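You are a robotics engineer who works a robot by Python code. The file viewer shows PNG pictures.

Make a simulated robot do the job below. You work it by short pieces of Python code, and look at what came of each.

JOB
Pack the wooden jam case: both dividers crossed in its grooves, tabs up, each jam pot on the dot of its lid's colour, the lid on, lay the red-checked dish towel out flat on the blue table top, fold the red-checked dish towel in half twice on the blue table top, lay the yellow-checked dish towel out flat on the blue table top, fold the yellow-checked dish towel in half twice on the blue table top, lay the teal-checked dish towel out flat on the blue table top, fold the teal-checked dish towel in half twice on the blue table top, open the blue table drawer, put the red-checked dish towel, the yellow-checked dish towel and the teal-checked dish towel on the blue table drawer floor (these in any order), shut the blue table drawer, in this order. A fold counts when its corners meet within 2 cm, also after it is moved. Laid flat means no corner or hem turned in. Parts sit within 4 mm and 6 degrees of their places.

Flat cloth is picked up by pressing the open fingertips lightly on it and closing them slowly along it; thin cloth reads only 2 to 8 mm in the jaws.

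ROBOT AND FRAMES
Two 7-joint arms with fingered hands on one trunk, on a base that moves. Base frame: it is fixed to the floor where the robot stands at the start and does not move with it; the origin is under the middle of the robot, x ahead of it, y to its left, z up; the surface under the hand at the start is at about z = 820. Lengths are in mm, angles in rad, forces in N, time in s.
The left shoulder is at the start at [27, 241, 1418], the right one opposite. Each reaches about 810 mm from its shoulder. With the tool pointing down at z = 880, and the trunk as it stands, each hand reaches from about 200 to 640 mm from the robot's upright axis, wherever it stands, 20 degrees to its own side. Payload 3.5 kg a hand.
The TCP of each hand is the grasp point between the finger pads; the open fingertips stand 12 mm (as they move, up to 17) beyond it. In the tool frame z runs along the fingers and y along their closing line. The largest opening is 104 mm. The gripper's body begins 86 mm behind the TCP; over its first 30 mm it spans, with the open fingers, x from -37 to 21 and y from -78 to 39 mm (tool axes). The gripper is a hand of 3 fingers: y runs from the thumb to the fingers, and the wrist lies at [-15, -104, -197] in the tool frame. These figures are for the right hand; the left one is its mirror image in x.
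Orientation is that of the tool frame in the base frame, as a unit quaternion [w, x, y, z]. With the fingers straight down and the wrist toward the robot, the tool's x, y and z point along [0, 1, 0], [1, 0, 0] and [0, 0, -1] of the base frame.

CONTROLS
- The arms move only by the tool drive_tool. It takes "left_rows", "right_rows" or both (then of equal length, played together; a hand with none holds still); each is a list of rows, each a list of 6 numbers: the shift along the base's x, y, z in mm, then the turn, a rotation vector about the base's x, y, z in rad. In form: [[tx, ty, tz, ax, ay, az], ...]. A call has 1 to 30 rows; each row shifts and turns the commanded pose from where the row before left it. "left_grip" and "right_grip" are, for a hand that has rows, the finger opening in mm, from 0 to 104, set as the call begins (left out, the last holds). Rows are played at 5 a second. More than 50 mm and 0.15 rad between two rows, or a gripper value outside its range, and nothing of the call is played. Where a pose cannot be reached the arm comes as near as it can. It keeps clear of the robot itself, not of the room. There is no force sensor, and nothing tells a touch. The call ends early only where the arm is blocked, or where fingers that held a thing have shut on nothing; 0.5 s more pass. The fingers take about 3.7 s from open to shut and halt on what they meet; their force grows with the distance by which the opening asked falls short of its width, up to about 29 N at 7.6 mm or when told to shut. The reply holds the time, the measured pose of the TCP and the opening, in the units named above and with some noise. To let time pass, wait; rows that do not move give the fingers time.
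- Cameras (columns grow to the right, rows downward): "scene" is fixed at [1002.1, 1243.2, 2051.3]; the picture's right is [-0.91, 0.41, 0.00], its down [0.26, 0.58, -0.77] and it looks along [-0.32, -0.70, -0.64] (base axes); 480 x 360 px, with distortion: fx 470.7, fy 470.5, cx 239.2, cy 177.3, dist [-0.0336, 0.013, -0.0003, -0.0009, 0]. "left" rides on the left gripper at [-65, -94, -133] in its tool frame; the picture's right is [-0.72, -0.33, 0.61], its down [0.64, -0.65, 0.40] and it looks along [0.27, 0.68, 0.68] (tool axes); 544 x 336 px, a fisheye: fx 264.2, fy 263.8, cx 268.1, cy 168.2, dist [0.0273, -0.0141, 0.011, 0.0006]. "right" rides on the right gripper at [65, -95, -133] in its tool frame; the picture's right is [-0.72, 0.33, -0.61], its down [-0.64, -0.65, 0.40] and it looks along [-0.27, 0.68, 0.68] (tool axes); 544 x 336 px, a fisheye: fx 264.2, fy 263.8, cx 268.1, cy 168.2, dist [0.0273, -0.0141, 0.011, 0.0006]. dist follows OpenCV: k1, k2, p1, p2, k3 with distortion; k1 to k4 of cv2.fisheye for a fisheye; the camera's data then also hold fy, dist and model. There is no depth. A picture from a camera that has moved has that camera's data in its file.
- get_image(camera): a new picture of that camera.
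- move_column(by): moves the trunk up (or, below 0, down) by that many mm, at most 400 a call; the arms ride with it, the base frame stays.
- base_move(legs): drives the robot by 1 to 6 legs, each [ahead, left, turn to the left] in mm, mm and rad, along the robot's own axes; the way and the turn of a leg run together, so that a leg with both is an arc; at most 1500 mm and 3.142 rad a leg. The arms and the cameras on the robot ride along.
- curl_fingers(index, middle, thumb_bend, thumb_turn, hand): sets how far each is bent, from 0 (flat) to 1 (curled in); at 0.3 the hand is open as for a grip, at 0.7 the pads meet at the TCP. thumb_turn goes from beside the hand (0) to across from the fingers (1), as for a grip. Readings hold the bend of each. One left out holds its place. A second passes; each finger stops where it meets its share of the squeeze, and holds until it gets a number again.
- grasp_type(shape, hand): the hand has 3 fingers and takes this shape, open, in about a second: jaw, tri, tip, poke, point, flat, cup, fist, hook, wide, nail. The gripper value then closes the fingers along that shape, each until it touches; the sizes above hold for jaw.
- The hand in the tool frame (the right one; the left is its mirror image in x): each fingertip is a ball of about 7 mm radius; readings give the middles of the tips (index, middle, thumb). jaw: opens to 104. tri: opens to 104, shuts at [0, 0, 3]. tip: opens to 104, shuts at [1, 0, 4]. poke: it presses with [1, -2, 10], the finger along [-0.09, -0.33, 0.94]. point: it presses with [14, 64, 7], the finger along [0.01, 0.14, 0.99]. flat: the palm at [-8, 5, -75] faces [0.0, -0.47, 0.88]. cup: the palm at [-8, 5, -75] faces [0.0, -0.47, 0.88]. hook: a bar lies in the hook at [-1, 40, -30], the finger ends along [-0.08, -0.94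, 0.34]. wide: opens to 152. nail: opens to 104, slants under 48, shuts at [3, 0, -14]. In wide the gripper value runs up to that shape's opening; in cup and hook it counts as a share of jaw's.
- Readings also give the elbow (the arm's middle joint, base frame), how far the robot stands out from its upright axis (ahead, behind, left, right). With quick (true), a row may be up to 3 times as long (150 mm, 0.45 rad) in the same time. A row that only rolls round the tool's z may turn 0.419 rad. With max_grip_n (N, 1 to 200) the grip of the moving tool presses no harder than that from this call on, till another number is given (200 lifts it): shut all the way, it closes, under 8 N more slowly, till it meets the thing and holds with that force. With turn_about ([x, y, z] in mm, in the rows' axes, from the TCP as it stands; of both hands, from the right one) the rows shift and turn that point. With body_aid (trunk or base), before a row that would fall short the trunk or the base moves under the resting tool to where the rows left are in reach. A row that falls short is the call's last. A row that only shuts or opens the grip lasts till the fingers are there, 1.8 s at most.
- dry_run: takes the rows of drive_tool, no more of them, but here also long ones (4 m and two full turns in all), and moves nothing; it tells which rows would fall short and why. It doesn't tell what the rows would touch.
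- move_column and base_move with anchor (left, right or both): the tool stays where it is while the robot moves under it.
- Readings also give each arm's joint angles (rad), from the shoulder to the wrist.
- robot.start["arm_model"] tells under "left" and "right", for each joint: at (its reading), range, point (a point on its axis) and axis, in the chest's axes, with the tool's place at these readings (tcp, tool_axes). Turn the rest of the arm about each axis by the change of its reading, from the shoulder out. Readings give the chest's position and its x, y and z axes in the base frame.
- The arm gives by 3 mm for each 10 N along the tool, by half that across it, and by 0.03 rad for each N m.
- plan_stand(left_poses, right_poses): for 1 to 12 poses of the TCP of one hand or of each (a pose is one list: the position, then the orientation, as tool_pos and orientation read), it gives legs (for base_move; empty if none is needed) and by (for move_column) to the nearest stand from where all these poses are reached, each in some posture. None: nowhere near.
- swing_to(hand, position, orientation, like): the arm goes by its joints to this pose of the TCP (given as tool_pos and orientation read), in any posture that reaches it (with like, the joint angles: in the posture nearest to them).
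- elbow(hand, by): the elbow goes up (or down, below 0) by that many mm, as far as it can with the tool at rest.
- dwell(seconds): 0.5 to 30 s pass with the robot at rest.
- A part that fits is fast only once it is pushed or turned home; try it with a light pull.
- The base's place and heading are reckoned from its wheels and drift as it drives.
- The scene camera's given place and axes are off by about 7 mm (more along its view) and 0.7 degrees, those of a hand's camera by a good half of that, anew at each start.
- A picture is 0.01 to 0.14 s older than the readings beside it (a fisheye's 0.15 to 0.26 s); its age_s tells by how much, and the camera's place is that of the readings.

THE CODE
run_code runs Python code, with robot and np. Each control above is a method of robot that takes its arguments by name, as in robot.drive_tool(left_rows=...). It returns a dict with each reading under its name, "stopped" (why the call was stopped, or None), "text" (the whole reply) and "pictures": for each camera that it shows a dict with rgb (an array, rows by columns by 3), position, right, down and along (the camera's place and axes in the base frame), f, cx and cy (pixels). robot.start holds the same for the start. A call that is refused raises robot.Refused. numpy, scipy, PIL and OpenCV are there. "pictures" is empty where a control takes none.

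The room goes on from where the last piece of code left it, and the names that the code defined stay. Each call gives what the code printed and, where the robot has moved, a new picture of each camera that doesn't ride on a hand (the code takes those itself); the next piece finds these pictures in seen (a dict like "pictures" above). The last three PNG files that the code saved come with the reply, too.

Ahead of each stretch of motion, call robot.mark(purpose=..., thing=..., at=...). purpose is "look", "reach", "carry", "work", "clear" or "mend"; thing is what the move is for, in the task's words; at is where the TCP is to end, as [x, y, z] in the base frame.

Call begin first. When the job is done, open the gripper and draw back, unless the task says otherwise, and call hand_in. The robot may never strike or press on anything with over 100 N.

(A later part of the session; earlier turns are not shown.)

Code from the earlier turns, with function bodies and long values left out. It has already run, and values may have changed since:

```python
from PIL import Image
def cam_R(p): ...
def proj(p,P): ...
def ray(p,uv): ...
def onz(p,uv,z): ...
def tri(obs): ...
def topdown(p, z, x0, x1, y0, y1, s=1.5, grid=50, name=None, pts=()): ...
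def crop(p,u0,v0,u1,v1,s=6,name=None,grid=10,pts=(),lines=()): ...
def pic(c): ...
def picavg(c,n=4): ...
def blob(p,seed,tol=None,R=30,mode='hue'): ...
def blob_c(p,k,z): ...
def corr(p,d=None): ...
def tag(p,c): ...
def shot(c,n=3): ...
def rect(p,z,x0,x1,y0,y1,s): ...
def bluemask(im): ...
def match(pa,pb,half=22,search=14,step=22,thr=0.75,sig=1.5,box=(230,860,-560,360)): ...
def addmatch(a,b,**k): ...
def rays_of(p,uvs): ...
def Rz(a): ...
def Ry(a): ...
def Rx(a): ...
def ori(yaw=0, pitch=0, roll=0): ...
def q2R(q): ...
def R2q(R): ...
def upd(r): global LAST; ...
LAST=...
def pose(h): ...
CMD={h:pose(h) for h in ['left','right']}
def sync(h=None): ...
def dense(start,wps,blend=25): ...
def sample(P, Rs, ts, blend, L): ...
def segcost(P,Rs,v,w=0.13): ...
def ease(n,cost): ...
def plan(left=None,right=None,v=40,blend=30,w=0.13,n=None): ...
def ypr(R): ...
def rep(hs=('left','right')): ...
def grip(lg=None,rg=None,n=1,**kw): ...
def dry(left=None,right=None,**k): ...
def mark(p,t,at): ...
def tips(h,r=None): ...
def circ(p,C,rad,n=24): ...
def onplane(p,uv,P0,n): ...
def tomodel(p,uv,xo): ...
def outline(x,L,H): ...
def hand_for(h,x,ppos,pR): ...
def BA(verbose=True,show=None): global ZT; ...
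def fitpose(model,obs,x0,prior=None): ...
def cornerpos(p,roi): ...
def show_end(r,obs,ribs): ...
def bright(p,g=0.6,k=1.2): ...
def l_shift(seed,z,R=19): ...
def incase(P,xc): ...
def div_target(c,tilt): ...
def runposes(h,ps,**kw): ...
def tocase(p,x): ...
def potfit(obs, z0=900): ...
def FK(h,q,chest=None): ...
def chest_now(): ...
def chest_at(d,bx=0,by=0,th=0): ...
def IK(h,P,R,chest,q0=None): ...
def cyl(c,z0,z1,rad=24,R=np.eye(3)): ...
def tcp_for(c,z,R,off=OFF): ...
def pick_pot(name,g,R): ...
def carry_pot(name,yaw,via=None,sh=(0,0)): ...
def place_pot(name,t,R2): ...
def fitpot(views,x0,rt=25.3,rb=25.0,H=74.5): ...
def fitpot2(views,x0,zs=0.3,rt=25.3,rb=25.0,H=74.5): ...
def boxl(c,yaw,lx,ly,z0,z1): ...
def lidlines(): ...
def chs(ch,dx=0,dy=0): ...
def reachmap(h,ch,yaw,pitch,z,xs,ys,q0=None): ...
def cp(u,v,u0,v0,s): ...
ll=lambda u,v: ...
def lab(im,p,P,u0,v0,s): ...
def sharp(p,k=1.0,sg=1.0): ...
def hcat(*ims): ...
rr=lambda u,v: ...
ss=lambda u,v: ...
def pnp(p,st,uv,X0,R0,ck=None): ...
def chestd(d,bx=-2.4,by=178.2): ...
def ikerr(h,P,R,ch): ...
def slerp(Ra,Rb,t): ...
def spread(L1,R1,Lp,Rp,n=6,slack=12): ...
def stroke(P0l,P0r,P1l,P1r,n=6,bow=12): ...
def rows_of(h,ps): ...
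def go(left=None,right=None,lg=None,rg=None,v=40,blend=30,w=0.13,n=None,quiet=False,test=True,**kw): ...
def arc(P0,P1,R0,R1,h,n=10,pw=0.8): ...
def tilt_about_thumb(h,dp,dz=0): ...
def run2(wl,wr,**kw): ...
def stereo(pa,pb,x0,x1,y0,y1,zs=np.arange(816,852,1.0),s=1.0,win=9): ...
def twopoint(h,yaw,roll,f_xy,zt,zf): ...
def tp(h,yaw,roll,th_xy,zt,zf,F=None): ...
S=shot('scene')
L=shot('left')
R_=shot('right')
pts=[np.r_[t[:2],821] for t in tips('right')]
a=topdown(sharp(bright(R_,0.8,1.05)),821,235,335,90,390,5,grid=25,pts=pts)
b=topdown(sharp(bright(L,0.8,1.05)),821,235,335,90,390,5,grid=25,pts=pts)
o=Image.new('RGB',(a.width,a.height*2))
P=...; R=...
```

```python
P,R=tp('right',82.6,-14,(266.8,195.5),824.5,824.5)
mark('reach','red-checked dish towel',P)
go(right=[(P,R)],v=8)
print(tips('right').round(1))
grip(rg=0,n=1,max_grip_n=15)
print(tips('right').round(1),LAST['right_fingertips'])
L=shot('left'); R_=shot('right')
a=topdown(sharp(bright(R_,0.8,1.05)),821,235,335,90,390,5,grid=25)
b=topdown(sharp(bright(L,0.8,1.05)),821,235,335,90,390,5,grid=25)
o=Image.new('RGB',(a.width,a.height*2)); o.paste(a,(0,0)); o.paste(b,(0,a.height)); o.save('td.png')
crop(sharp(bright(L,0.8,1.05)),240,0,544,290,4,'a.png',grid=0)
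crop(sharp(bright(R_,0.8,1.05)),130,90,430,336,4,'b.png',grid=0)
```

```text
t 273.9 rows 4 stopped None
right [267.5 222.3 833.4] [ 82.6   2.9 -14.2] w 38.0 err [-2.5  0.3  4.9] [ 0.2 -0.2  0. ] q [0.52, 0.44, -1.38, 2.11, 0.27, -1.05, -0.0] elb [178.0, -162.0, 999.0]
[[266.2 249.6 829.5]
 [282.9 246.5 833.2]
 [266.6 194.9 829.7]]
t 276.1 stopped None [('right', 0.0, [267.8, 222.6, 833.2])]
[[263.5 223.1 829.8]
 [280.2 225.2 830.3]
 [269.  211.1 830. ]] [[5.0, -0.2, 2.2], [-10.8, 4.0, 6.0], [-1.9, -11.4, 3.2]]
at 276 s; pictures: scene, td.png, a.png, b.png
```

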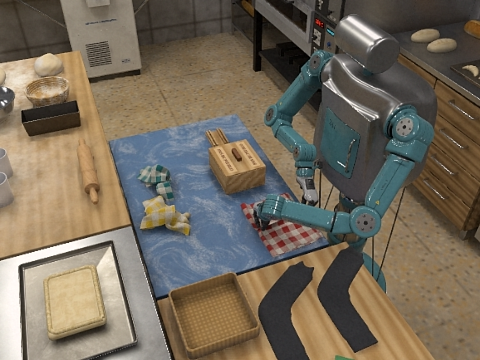

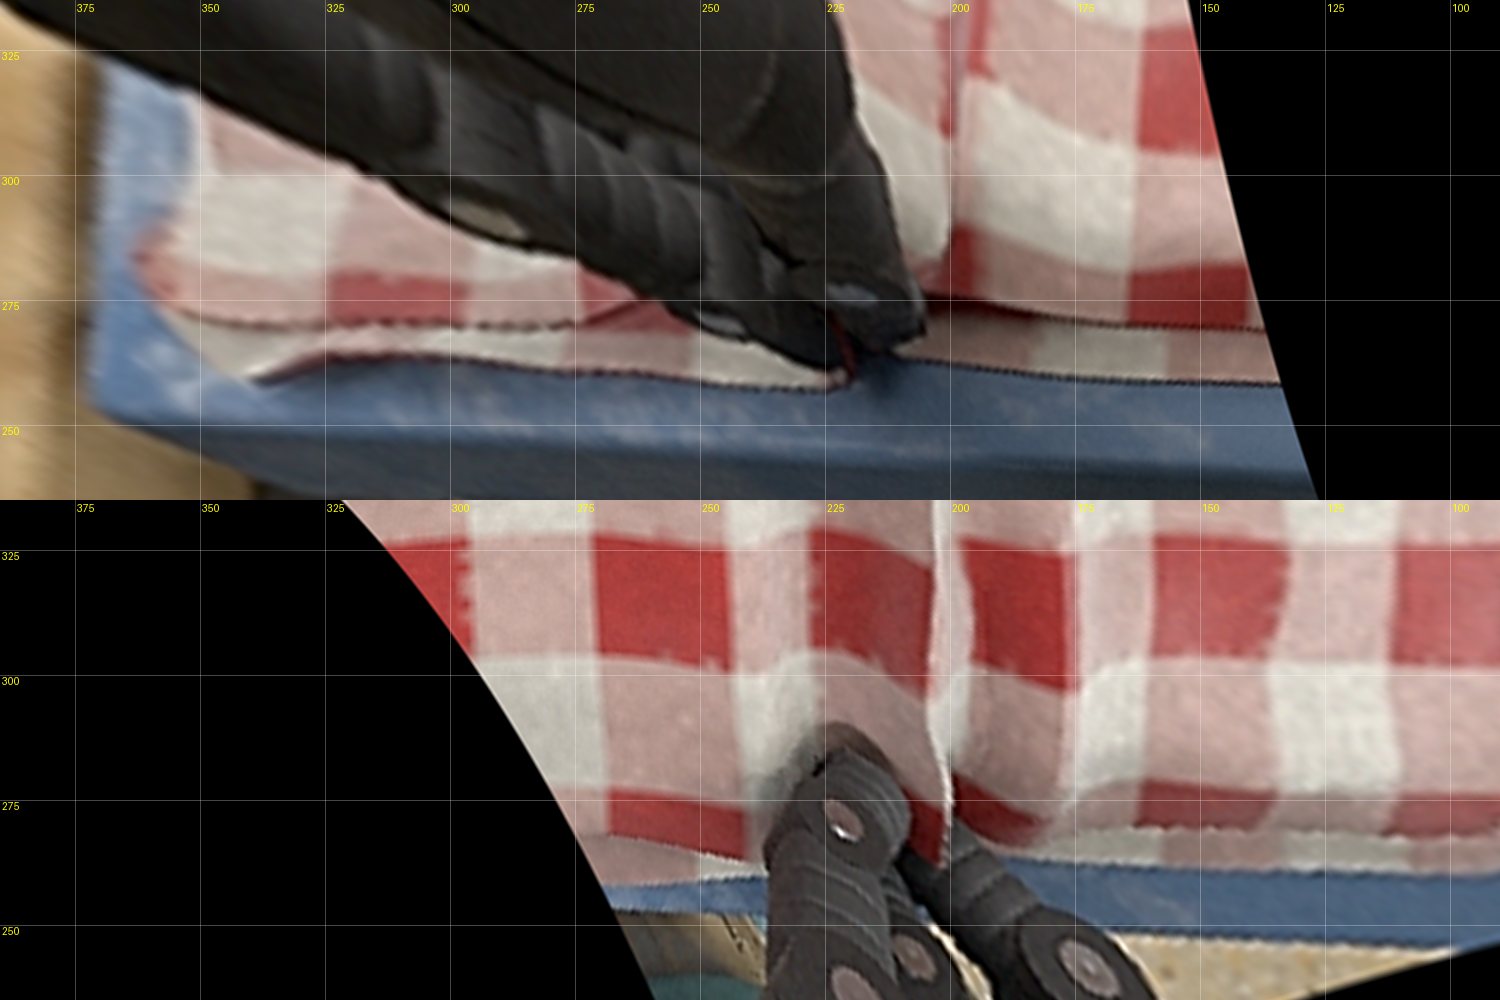

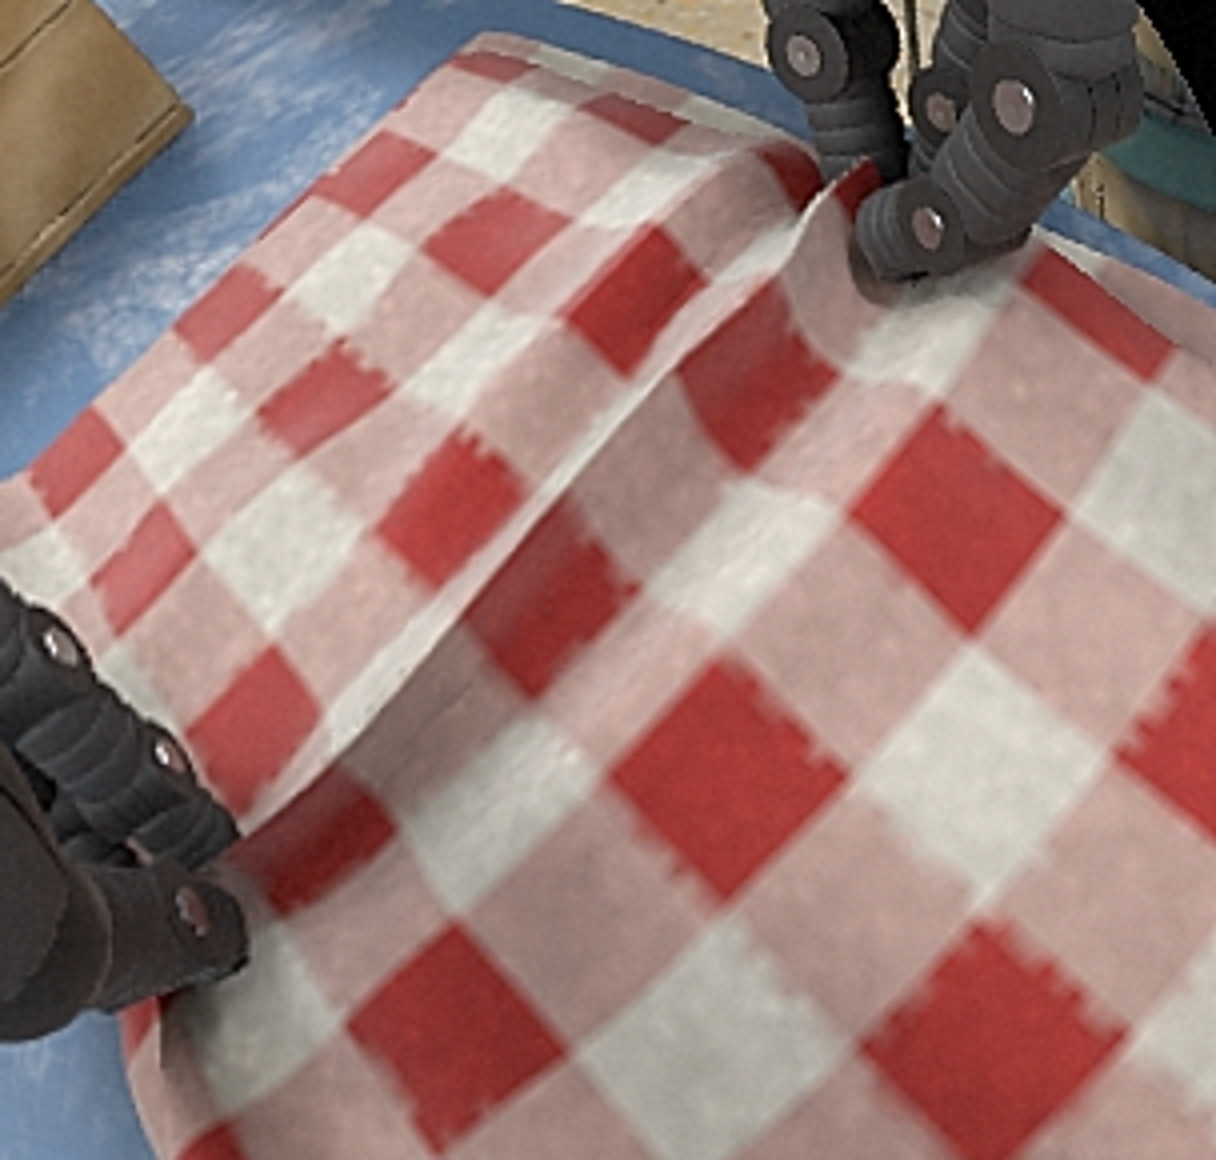

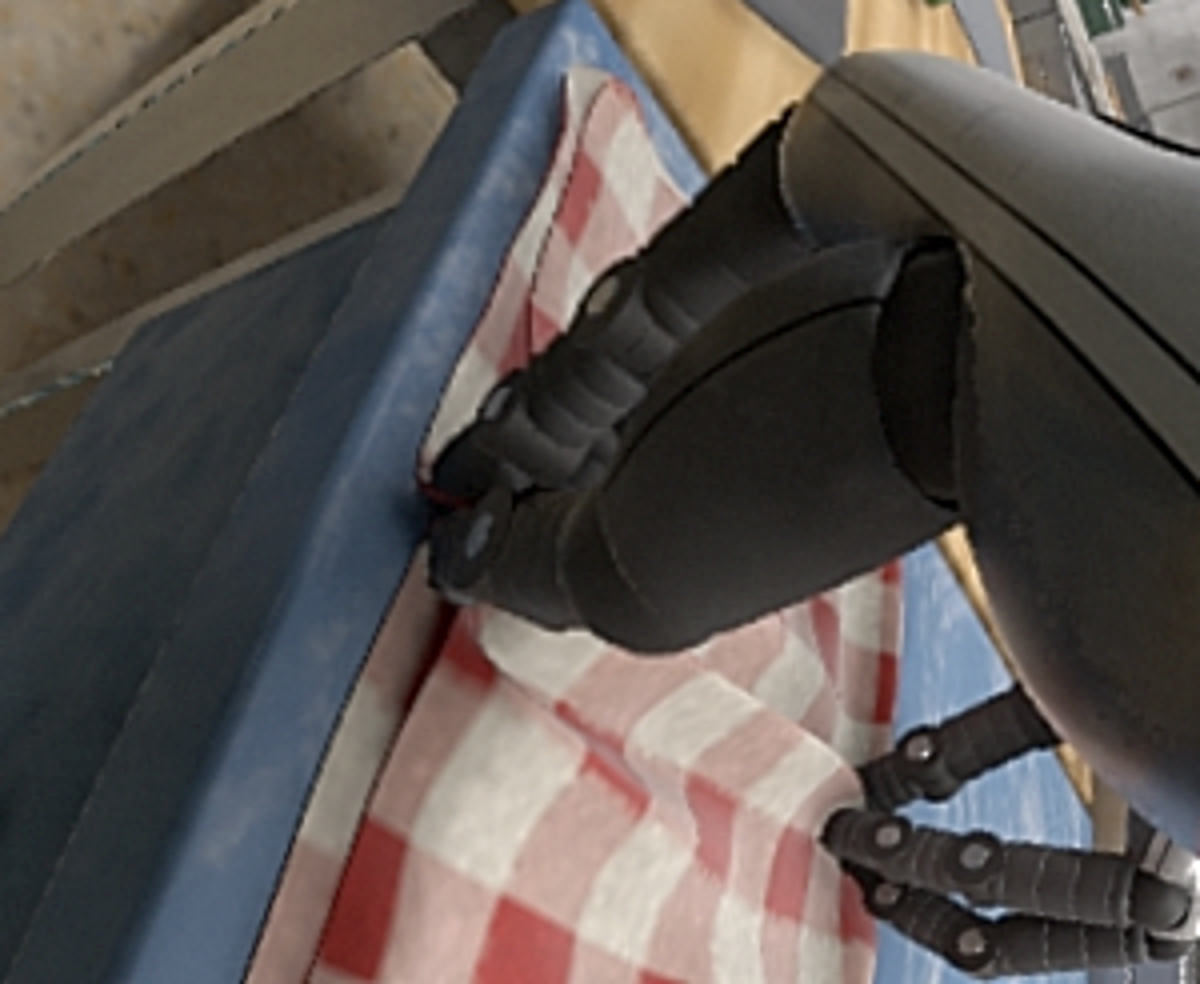

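```python
Pl,Rl=CMD['left']; Pr,Rr=CMD['right']
mark('work','red-checked dish towel',Pr+[0,0,65])
go(left=[(Pl+[0,0,62],Rl)],right=[(Pr+[0,0,65],Rr)],v=16,lg=0,rg=0,max_grip_n=26)
L=shot('left'); R_=shot('right'); S=shot('scene')
crop(sharp(bright(L,0.8,1.05)),200,0,544,336,4,'a.png',grid=0)
crop(sharp(bright(R_,0.7,1.1)),100,60,430,336,4,'b.png',grid=0)
crop(sharp(S),225,170,345,275,9,'s.png',grid=0)
```

```text
Traceback (most recent call last):
  File "code200", line 4, in <module>
    go(left=[(Pl+[0,0,62],Rl)],right=[(Pr+[0,0,65],Rr)],v=16,lg=0,rg=0,max_grip_n=26)
    ~~^^^^^^^^^^^^^^^^^^^^^^^^^^^^^^^^^^^^^^^^^^^^^^^^^^^^^^^^^^^^^^^^^^^^^^^^^^^^^^^
  File "code155", line 8, in go
    if 'every row' not in t: raise RuntimeError('NOT RUN: '+t)
                             ^^^^^^^^^^^^^^^^^^^^^^^^^^^^^^^^^
RuntimeError: NOT RUN: right hand would fall short: row 5, 6 (row 5: the arm would meet the robot's body; short by 6.0 mm and 0.0 rad; the last pose is in reach with the trunk moved by 50.0 mm; with body_aid the robot looks for a place from which the rows are in reach)
left fingertips at the last pose, as now bent (base frame): [[430.0, 216.0, 890.0], [448.0, 213.0, 889.0], [438.0, 228.0, 890.0]]
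right fingertips at the last pose, as now bent (base frame): [[265.0, 222.0, 890.0], [280.0, 224.0, 892.0], [270.0, 210.0, 891.0]]
at 276 s; pictures: scene
```

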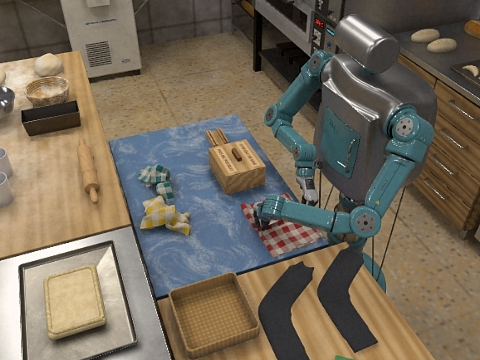

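```python
Pl,Rl=CMD['left']; Pr,Rr=CMD['right']
print(Pl,Pr)
def foldpath(dx,y0,y1,zt,ze,pit,rollr=0):
    wl=[(Pl+[dx*0.3,0,60],ori(-92.5,0)),(np.array([Pl[0]+dx,y0-2,zt]),ori(-92.5,5)),(np.array([Pl[0]+dx,y1-2,ze]),ori(-92.5,pit))]
    wr=[(Pr+[dx*0.3,0,63],ori(85,0,-4)),(np.array([Pr[0]+dx-1,y0+3,zt]),ori(87,-5,rollr)),(np.array([Pr[0]+dx-1,y1+3,ze]),ori(87,-pit,rollr))]
    return wl,wr
for a in [(20,195,325,975,845,35,0),(20,195,325,975,845,35,8),(35,195,325,975,845,35,0)]:
    wl,wr=foldpath(*a); print(a); dry(left=wl,right=wr,v=25)
```

```text
[437.99993286 217.10213814 831.30569561] [269.96881298 221.95658215 828.46205569]
(20, 195, 325, 975, 845, 35, 0)
15 every row is in reach
left fingertips at the last pose, as now bent (base frame): [[450.0, 320.0, 844.0], [468.0, 317.0, 844.0], [458.0, 330.0, 836.0]]
right fingertips at the last pose, as now bent (base frame): [[283.0, 326.0, 843.0], [298.0, 327.0, 839.0], [289.0, 316.0, 850.0]]
(20, 195, 325, 975, 845, 35, 8)
15 every row is in reach
left fingertips at the last pose, as now bent (base frame): [[450.0, 320.0, 844.0], [468.0, 317.0, 844.0], [458.0, 330.0, 836.0]]
right fingertips at the last pose, as now bent (base frame): [[282.0, 326.0, 844.0], [297.0, 326.0, 838.0], [289.0, 316.0, 849.0]]
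(35, 195, 325, 975, 845, 35, 0)
15 every row is in reach
left fingertips at the last pose, as now bent (base frame): [[465.0, 320.0, 843.0], [483.0, 317.0, 844.0], [472.0, 330.0, 836.0]]
right fingertips at the last pose, as now bent (base frame): [[298.0, 326.0, 843.0], [313.0, 327.0, 839.0], [304.0, 316.0, 849.0]]
at 276 s; pictures: scene
```

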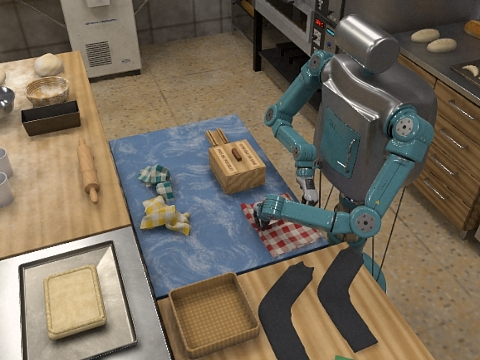

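```python
wl,wr=foldpath(8,195,325,975,845,35,3); dry(left=wl,right=wr,v=25)
mark('work','red-checked dish towel',wr[1][0])
go(left=wl[:1],right=wr[:1],v=16,lg=0,rg=0,max_grip_n=26)
L=shot('left'); R_=shot('right'); S=shot('scene')
crop(sharp(bright(L,0.8,1.05)),200,0,544,336,4,'a.png',grid=0)
crop(sharp(bright(R_,0.7,1.1)),100,60,430,336,4,'b.png',grid=0)
crop(sharp(S),225,170,345,275,9,'s.png',grid=0)
```

```text
15 every row is in reach
left fingertips at the last pose, as now bent (base frame): [[438.0, 320.0, 843.0], [456.0, 317.0, 844.0], [446.0, 330.0, 836.0]]
right fingertips at the last pose, as now bent (base frame): [[271.0, 326.0, 843.0], [286.0, 327.0, 839.0], [277.0, 317.0, 849.0]]
t 277.9 rows 6 stopped None
left [439.3 217.  892.5] [-92.8   0.3   0.4] w 0.0 err [-1.1 -0.1  1.2] [-0.4 -0.3 -0.2] q [0.8, 0.36, -0.86, 1.57, 1.22, -1.34, -0.82] elb [253.0, 507.0, 1048.0]
right [270.7 220.9 892. ] [85.   0.1 -4. ] w 0.0 err [-1.7 -1.1  0.5] [ 0.1 -0.  -0. ] q [0.71, 0.4, -1.29, 2.17, 0.67, -1.23, 0.01] elb [227.0, -154.0, 1026.0]
at 278 s; pictures: scene, a.png, b.png, s.png
```

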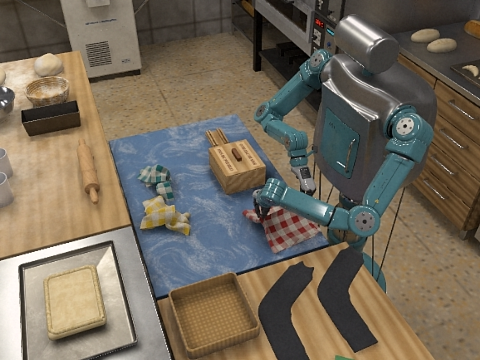

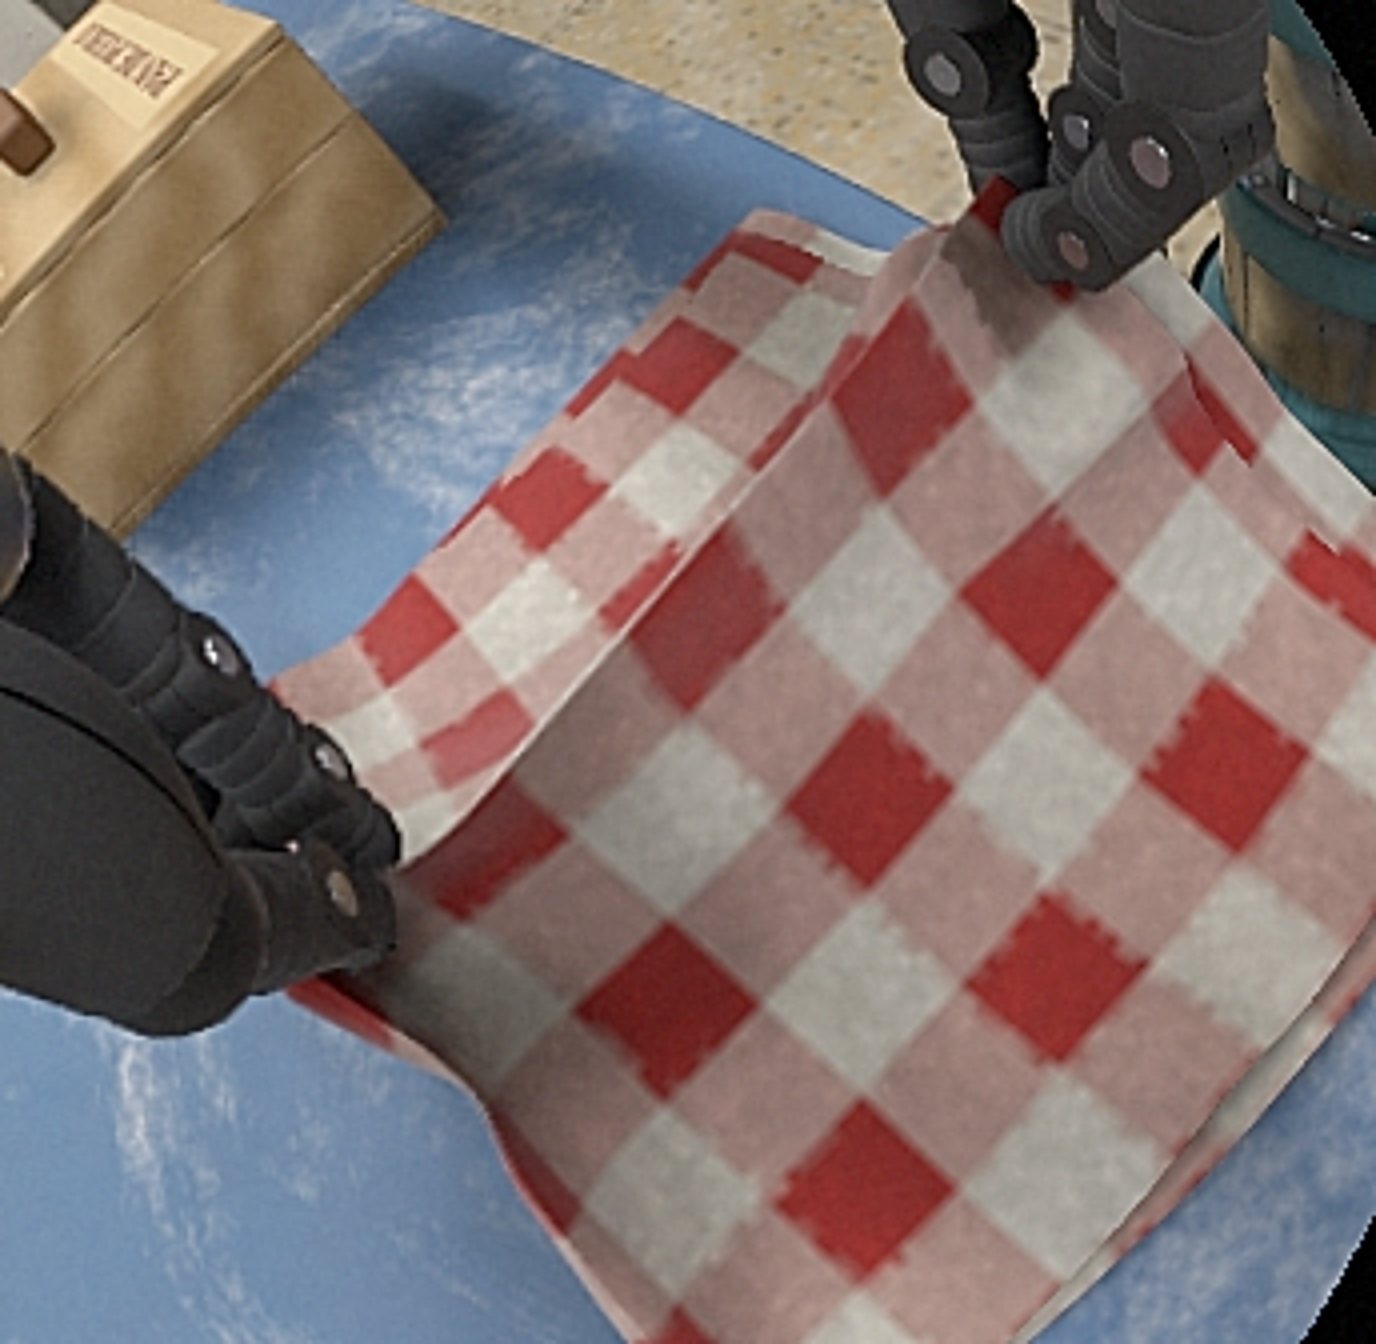

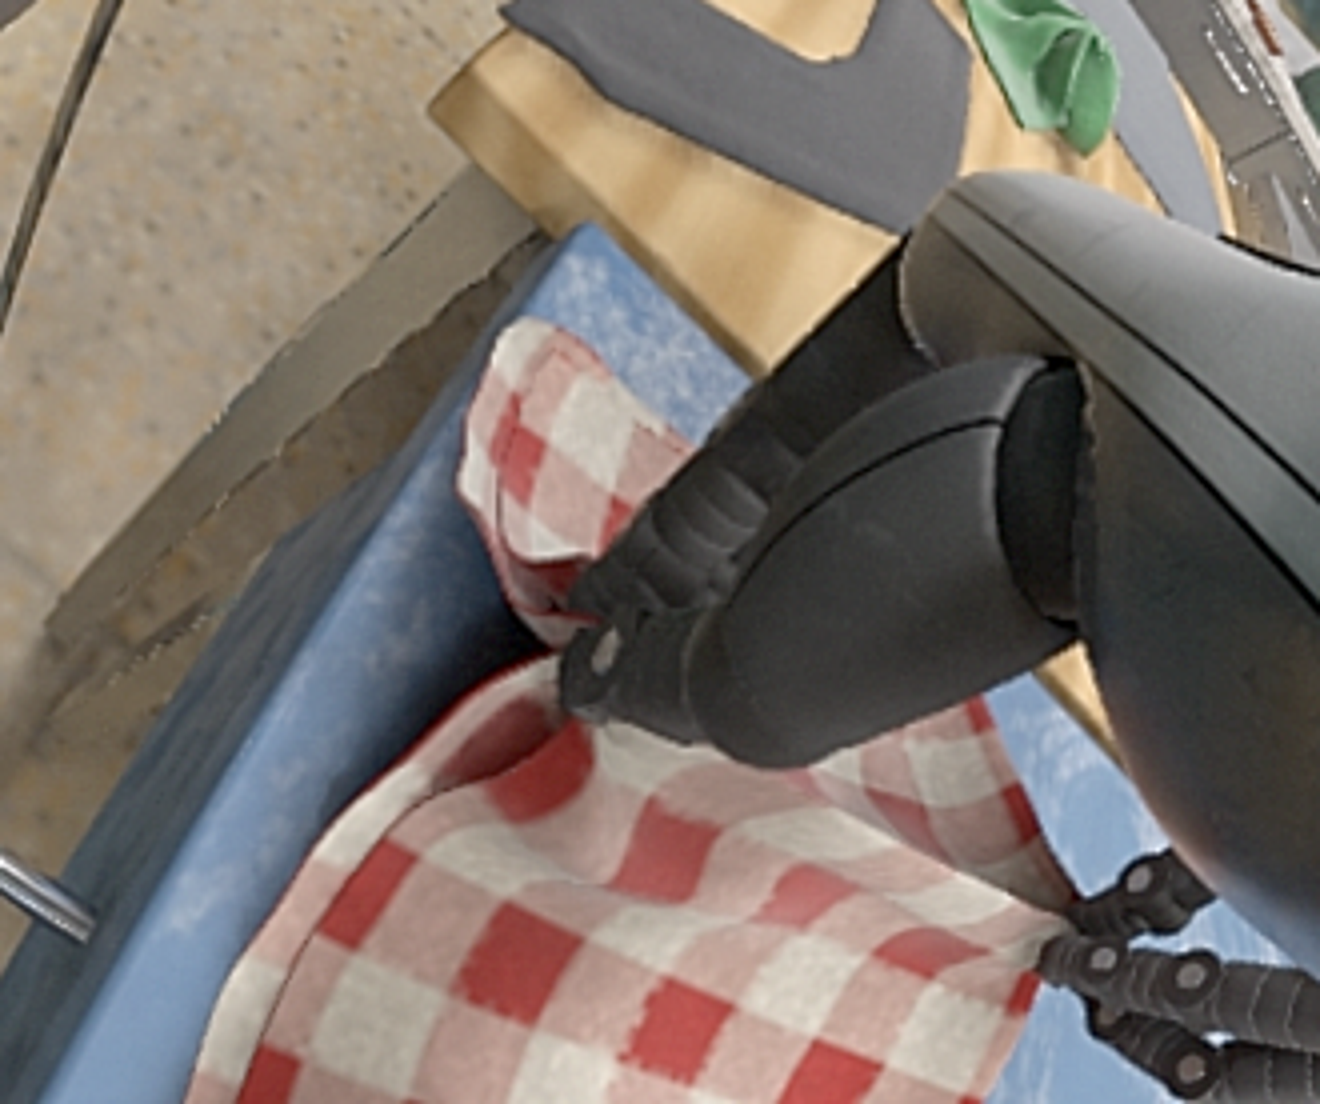

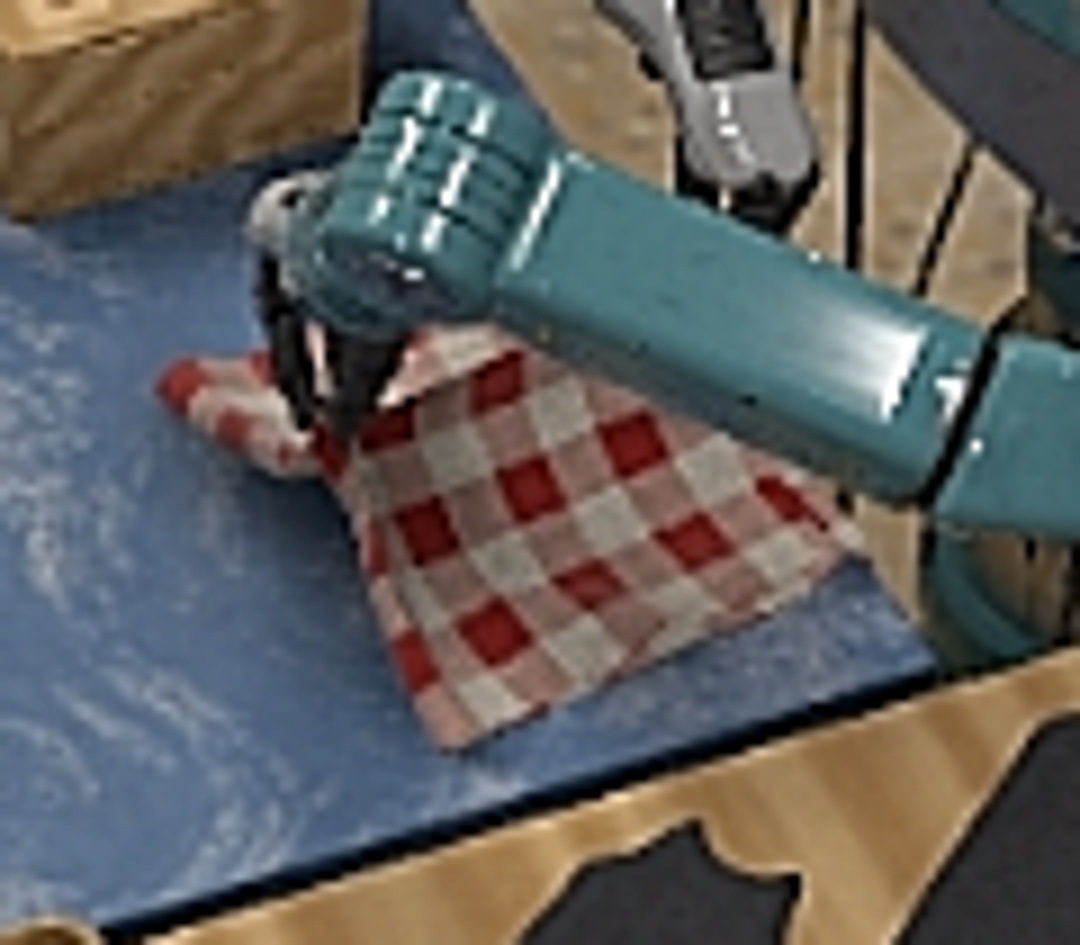

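```python
wl,wr=foldpath(8,190,325,985,845,35,3)
go(left=wl[1:2],right=wr[1:2],v=22)
robot.dwell(0.5)
L=shot('left'); R_=shot('right'); S=shot('scene')
crop(sharp(bright(L,0.8,1.05)),200,0,544,336,4,'a.png',grid=0)
crop(sharp(bright(R_,0.7,1.1)),100,60,430,336,4,'b.png',grid=0)
crop(sharp(S),225,160,345,275,9,'s.png',grid=0)
```

```text
t 279.8 rows 6 stopped None
left [445.1 188.2 986. ] [-92.6   4.9  -0.1] w 0.0 err [-0.9  0.2  1. ] [ 0.1  0.1 -0.1] q [0.93, 0.31, -0.79, 1.64, 1.31, -1.44, -0.67] elb [282.0, 493.0, 1074.0]
right [275.8 192.3 986.1] [86.9 -5.   2.8] w 0.0 err [-1.2 -0.7  1.1] [-0.  -0.1 -0.1] q [0.93, 0.38, -1.12, 2.26, 1.08, -1.5, 0.1] elb [276.0, -148.0, 1071.0]
Traceback (most recent call last):
  File "code203", line 4, in <module>
    robot.dwell(0.5)
    ~~~~~~~~~~~^^^^^
TypeError: Robot.__getattr__.<locals>.call() takes 0 positional arguments but 1 was given
at 280 s; pictures: scene
```

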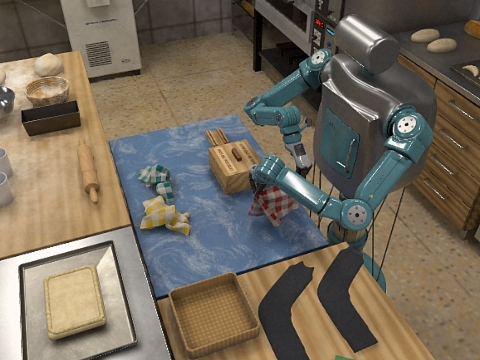

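```python
L=shot('left'); R_=shot('right'); S=shot('scene')
crop(sharp(bright(L,0.8,1.05)),200,0,544,336,4,'a.png',grid=0)
crop(sharp(bright(R_,0.7,1.1)),100,60,430,336,4,'b.png',grid=0)
crop(sharp(S),225,150,345,265,9,'s.png',grid=0)
```

```text
at 282 s; pictures: a.png, b.png, s.png
```

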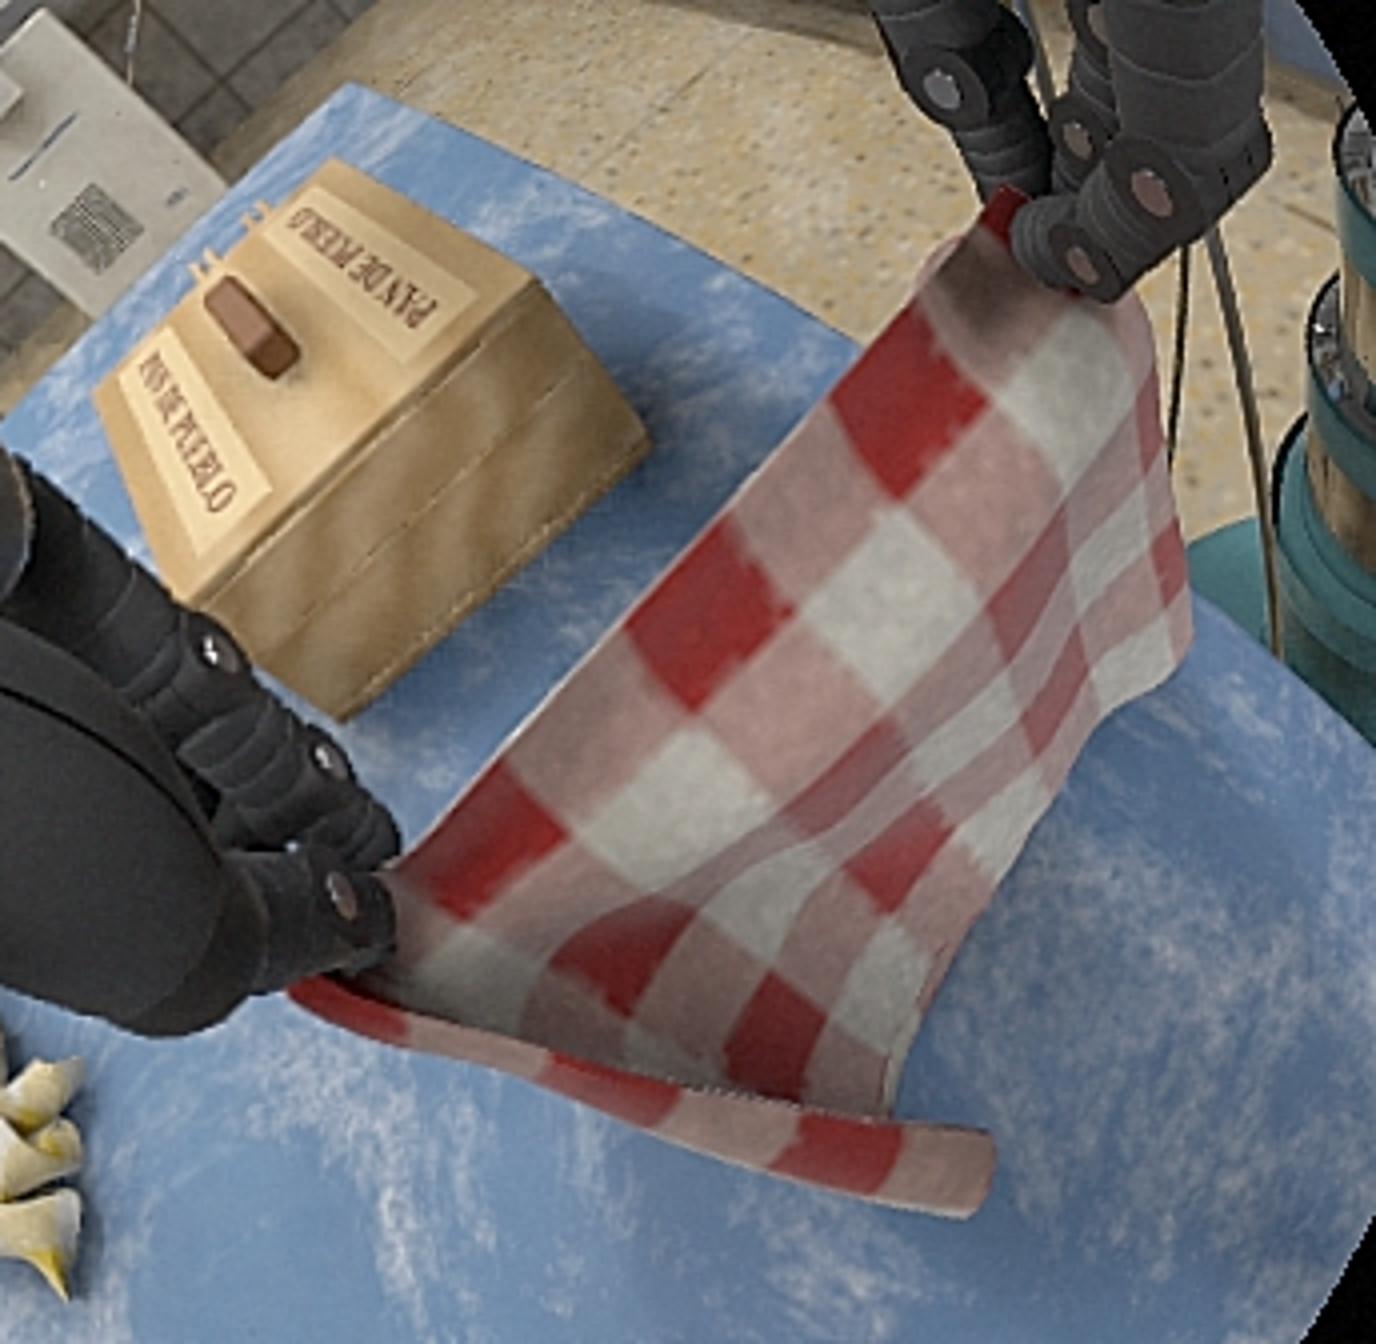

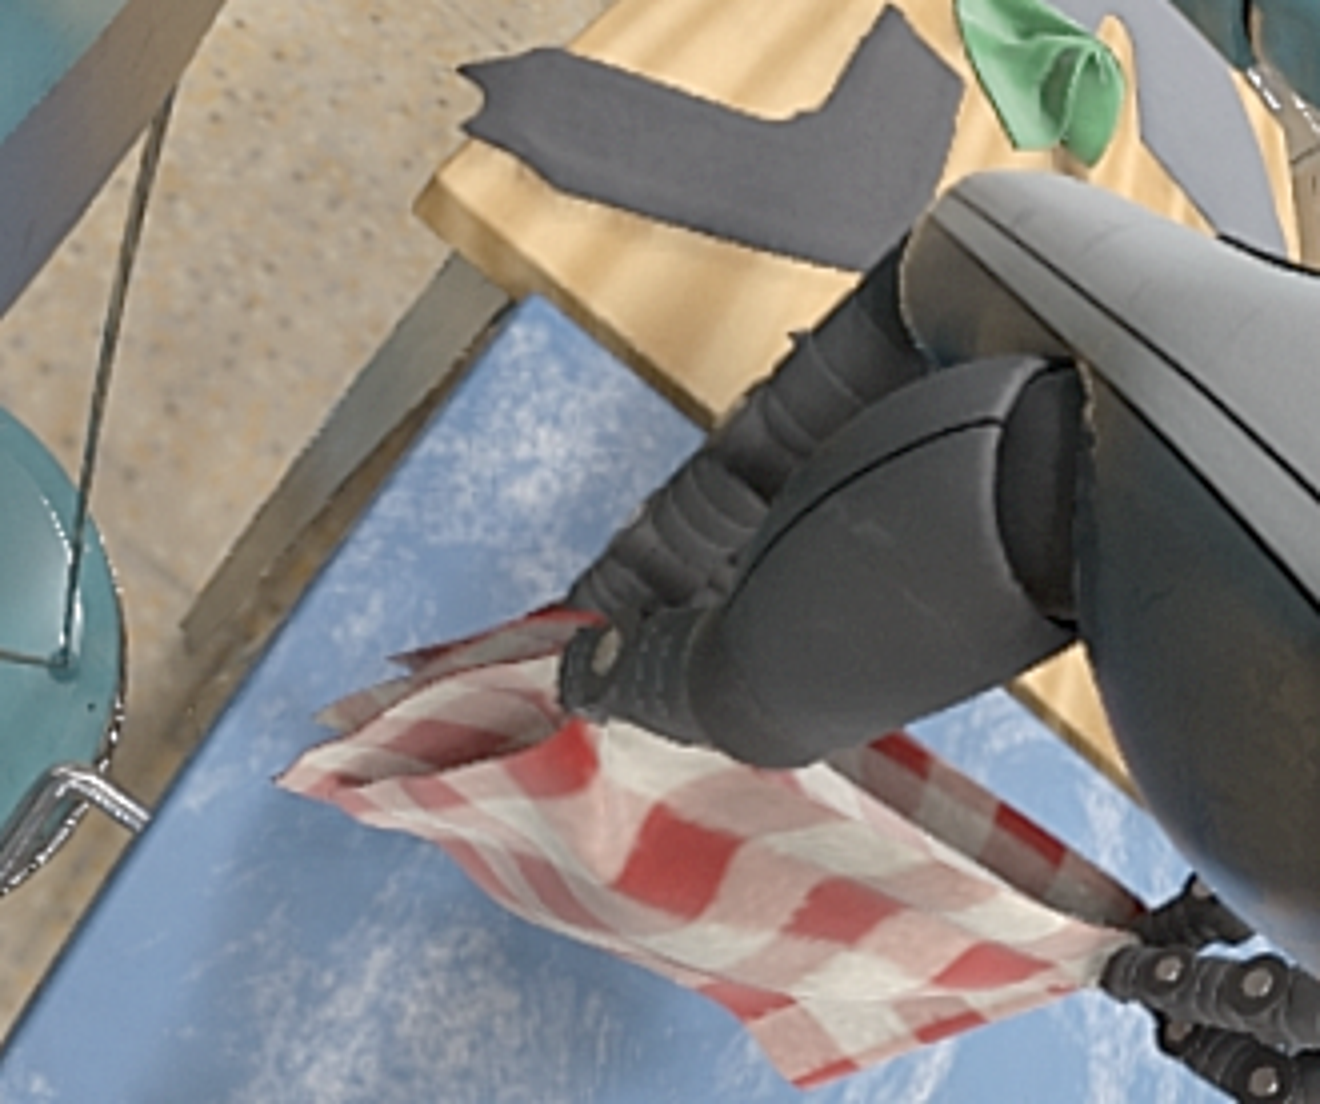

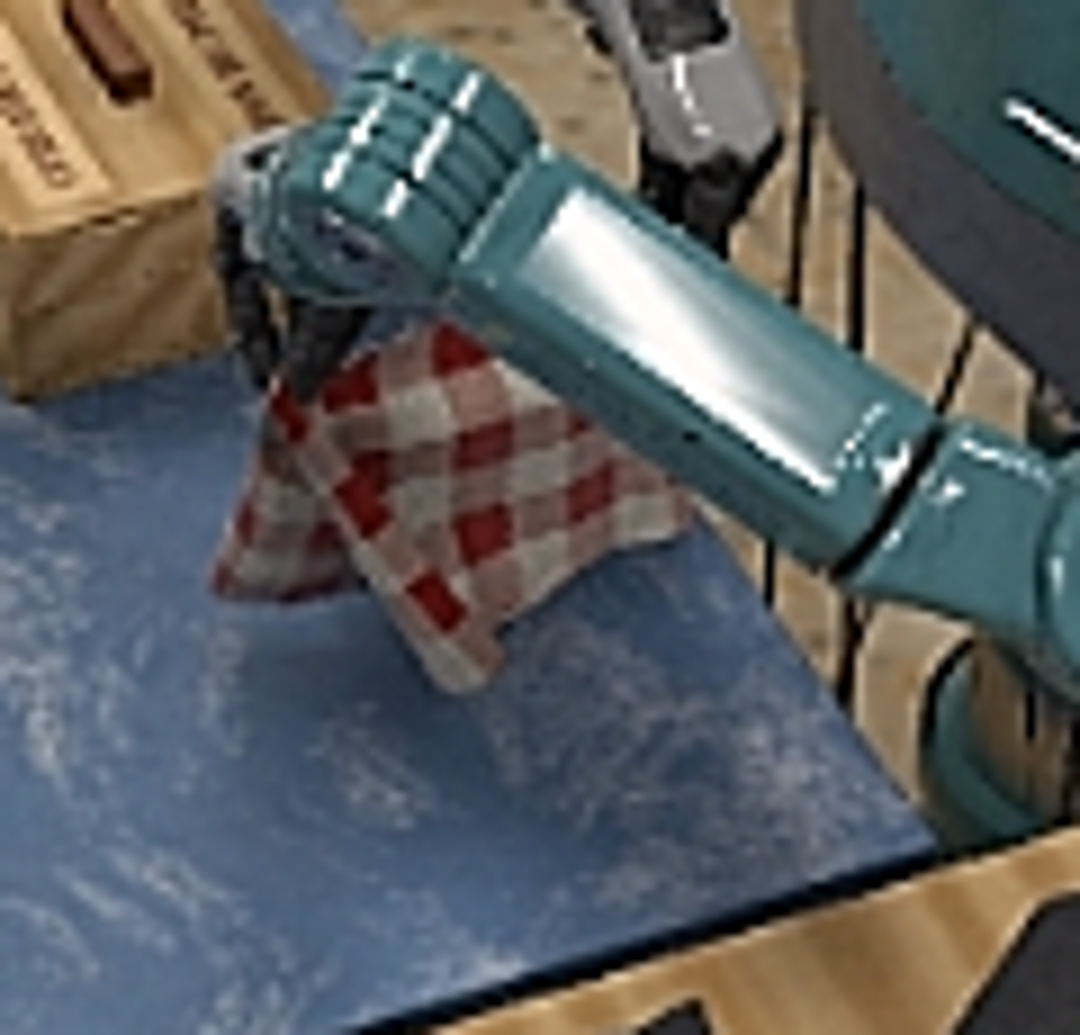

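```python
print('B spine',tri([(L,cp(985,1175,200,0,4)),(S,cp(475,685,225,150,9))]))
print('A spine',tri([(R_,cp(800,1085,100,60,4)),(S,cp(222,590,225,150,9))]))
print('B near',tri([(L,cp(1185,660,200,0,4)),(R_,cp(320,718,100,60,4))]),tri([(L,cp(1185,660,200,0,4)),(R_,cp(392,658,100,60,4))]),tri([(L,cp(1185,660,200,0,4)),(S,cp(690,525,225,150,9))]))
print('B hem',tri([(L,cp(895,1110,200,0,4)),(S,cp(500,630,225,150,9))]))
```

```text
B spine (array([400.5, 268.4, 863.9]), [[-4.4, 0.3], [1.1, 0.2]])
A spine (array([461.6, 154.6, 841.3]), [[-0.7, -1.4], [-0.5, -0.3]])
B near (array([265.6, 198.2, 809.5]), [[-3.6, 0.3], [-0.7, -3.4]]) (array([274.5, 212.2, 841.1]), [[2.0, -0.3], [0.5, 1.8]]) (array([279.6, 215.8, 855.7]), [[2.2, -1.8], [-0.7, 0.2]])
B hem (array([397.4, 256.1, 886.2]), [[10.1, 0.3], [-2.2, -0.7]])
at 282 s; pictures: none, as the robot has not moved
```

```python
A_l=(np.array([449,288,985.]),ori(-110,-5,8)); A_r=(np.array([277,294,985.]),ori(87,5,3))
E_l=(np.array([449,140,846.]),ori(-100,-24,3)); E_r=(np.array([277,146,846.]),ori(87,22,3))
dry(left=[A_l,E_l],right=[A_r,E_r],v=25)
mark('work','red-checked dish towel',A_r[0])
go(left=[A_l],right=[A_r],v=20)
```

```text
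14 every row is in reach
left fingertips at the last pose, as now bent (base frame): [[441.0, 141.0, 842.0], [458.0, 139.0, 844.0], [451.0, 148.0, 847.0]]
right fingertips at the last pose, as now bent (base frame): [[274.0, 147.0, 844.0], [287.0, 148.0, 842.0], [278.0, 137.0, 840.0]]
t 283.6 rows 7 stopped None
left [447.  288.5 985.6] [-109.9   -4.8    8. ] w 0.0 err [-2.   0.5  0.6] [-0.2  0.1  0.1] q [0.96, 0.51, -0.78, 1.72, 1.42, -1.59, -1.04] elb [271.0, 552.0, 1094.0]
right [276.4 293.5 985.5] [87.   4.9  2.9] w 0.0 err [-0.6 -0.5  0.5] [-0.1 -0.1 -0. ] q [0.89, 0.16, -1.18, 2.07, 0.93, -1.34, 0.09] elb [277.0, -81.0, 1053.0]
at 284 s; pictures: scene
```

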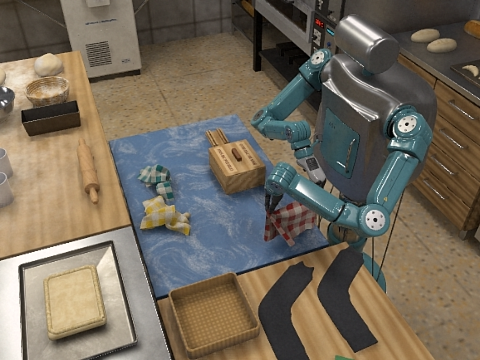

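```python
L=shot('left'); R_=shot('right'); S=shot('scene')
crop(sharp(bright(L,0.8,1.05)),200,0,544,336,4,'a.png',grid=0)
crop(sharp(bright(R_,0.7,1.1)),100,60,430,336,4,'b.png',grid=0)
crop(sharp(S),225,160,345,275,9,'s.png',grid=0)
```

```text
at 285 s; pictures: a.png, b.png, s.png
```

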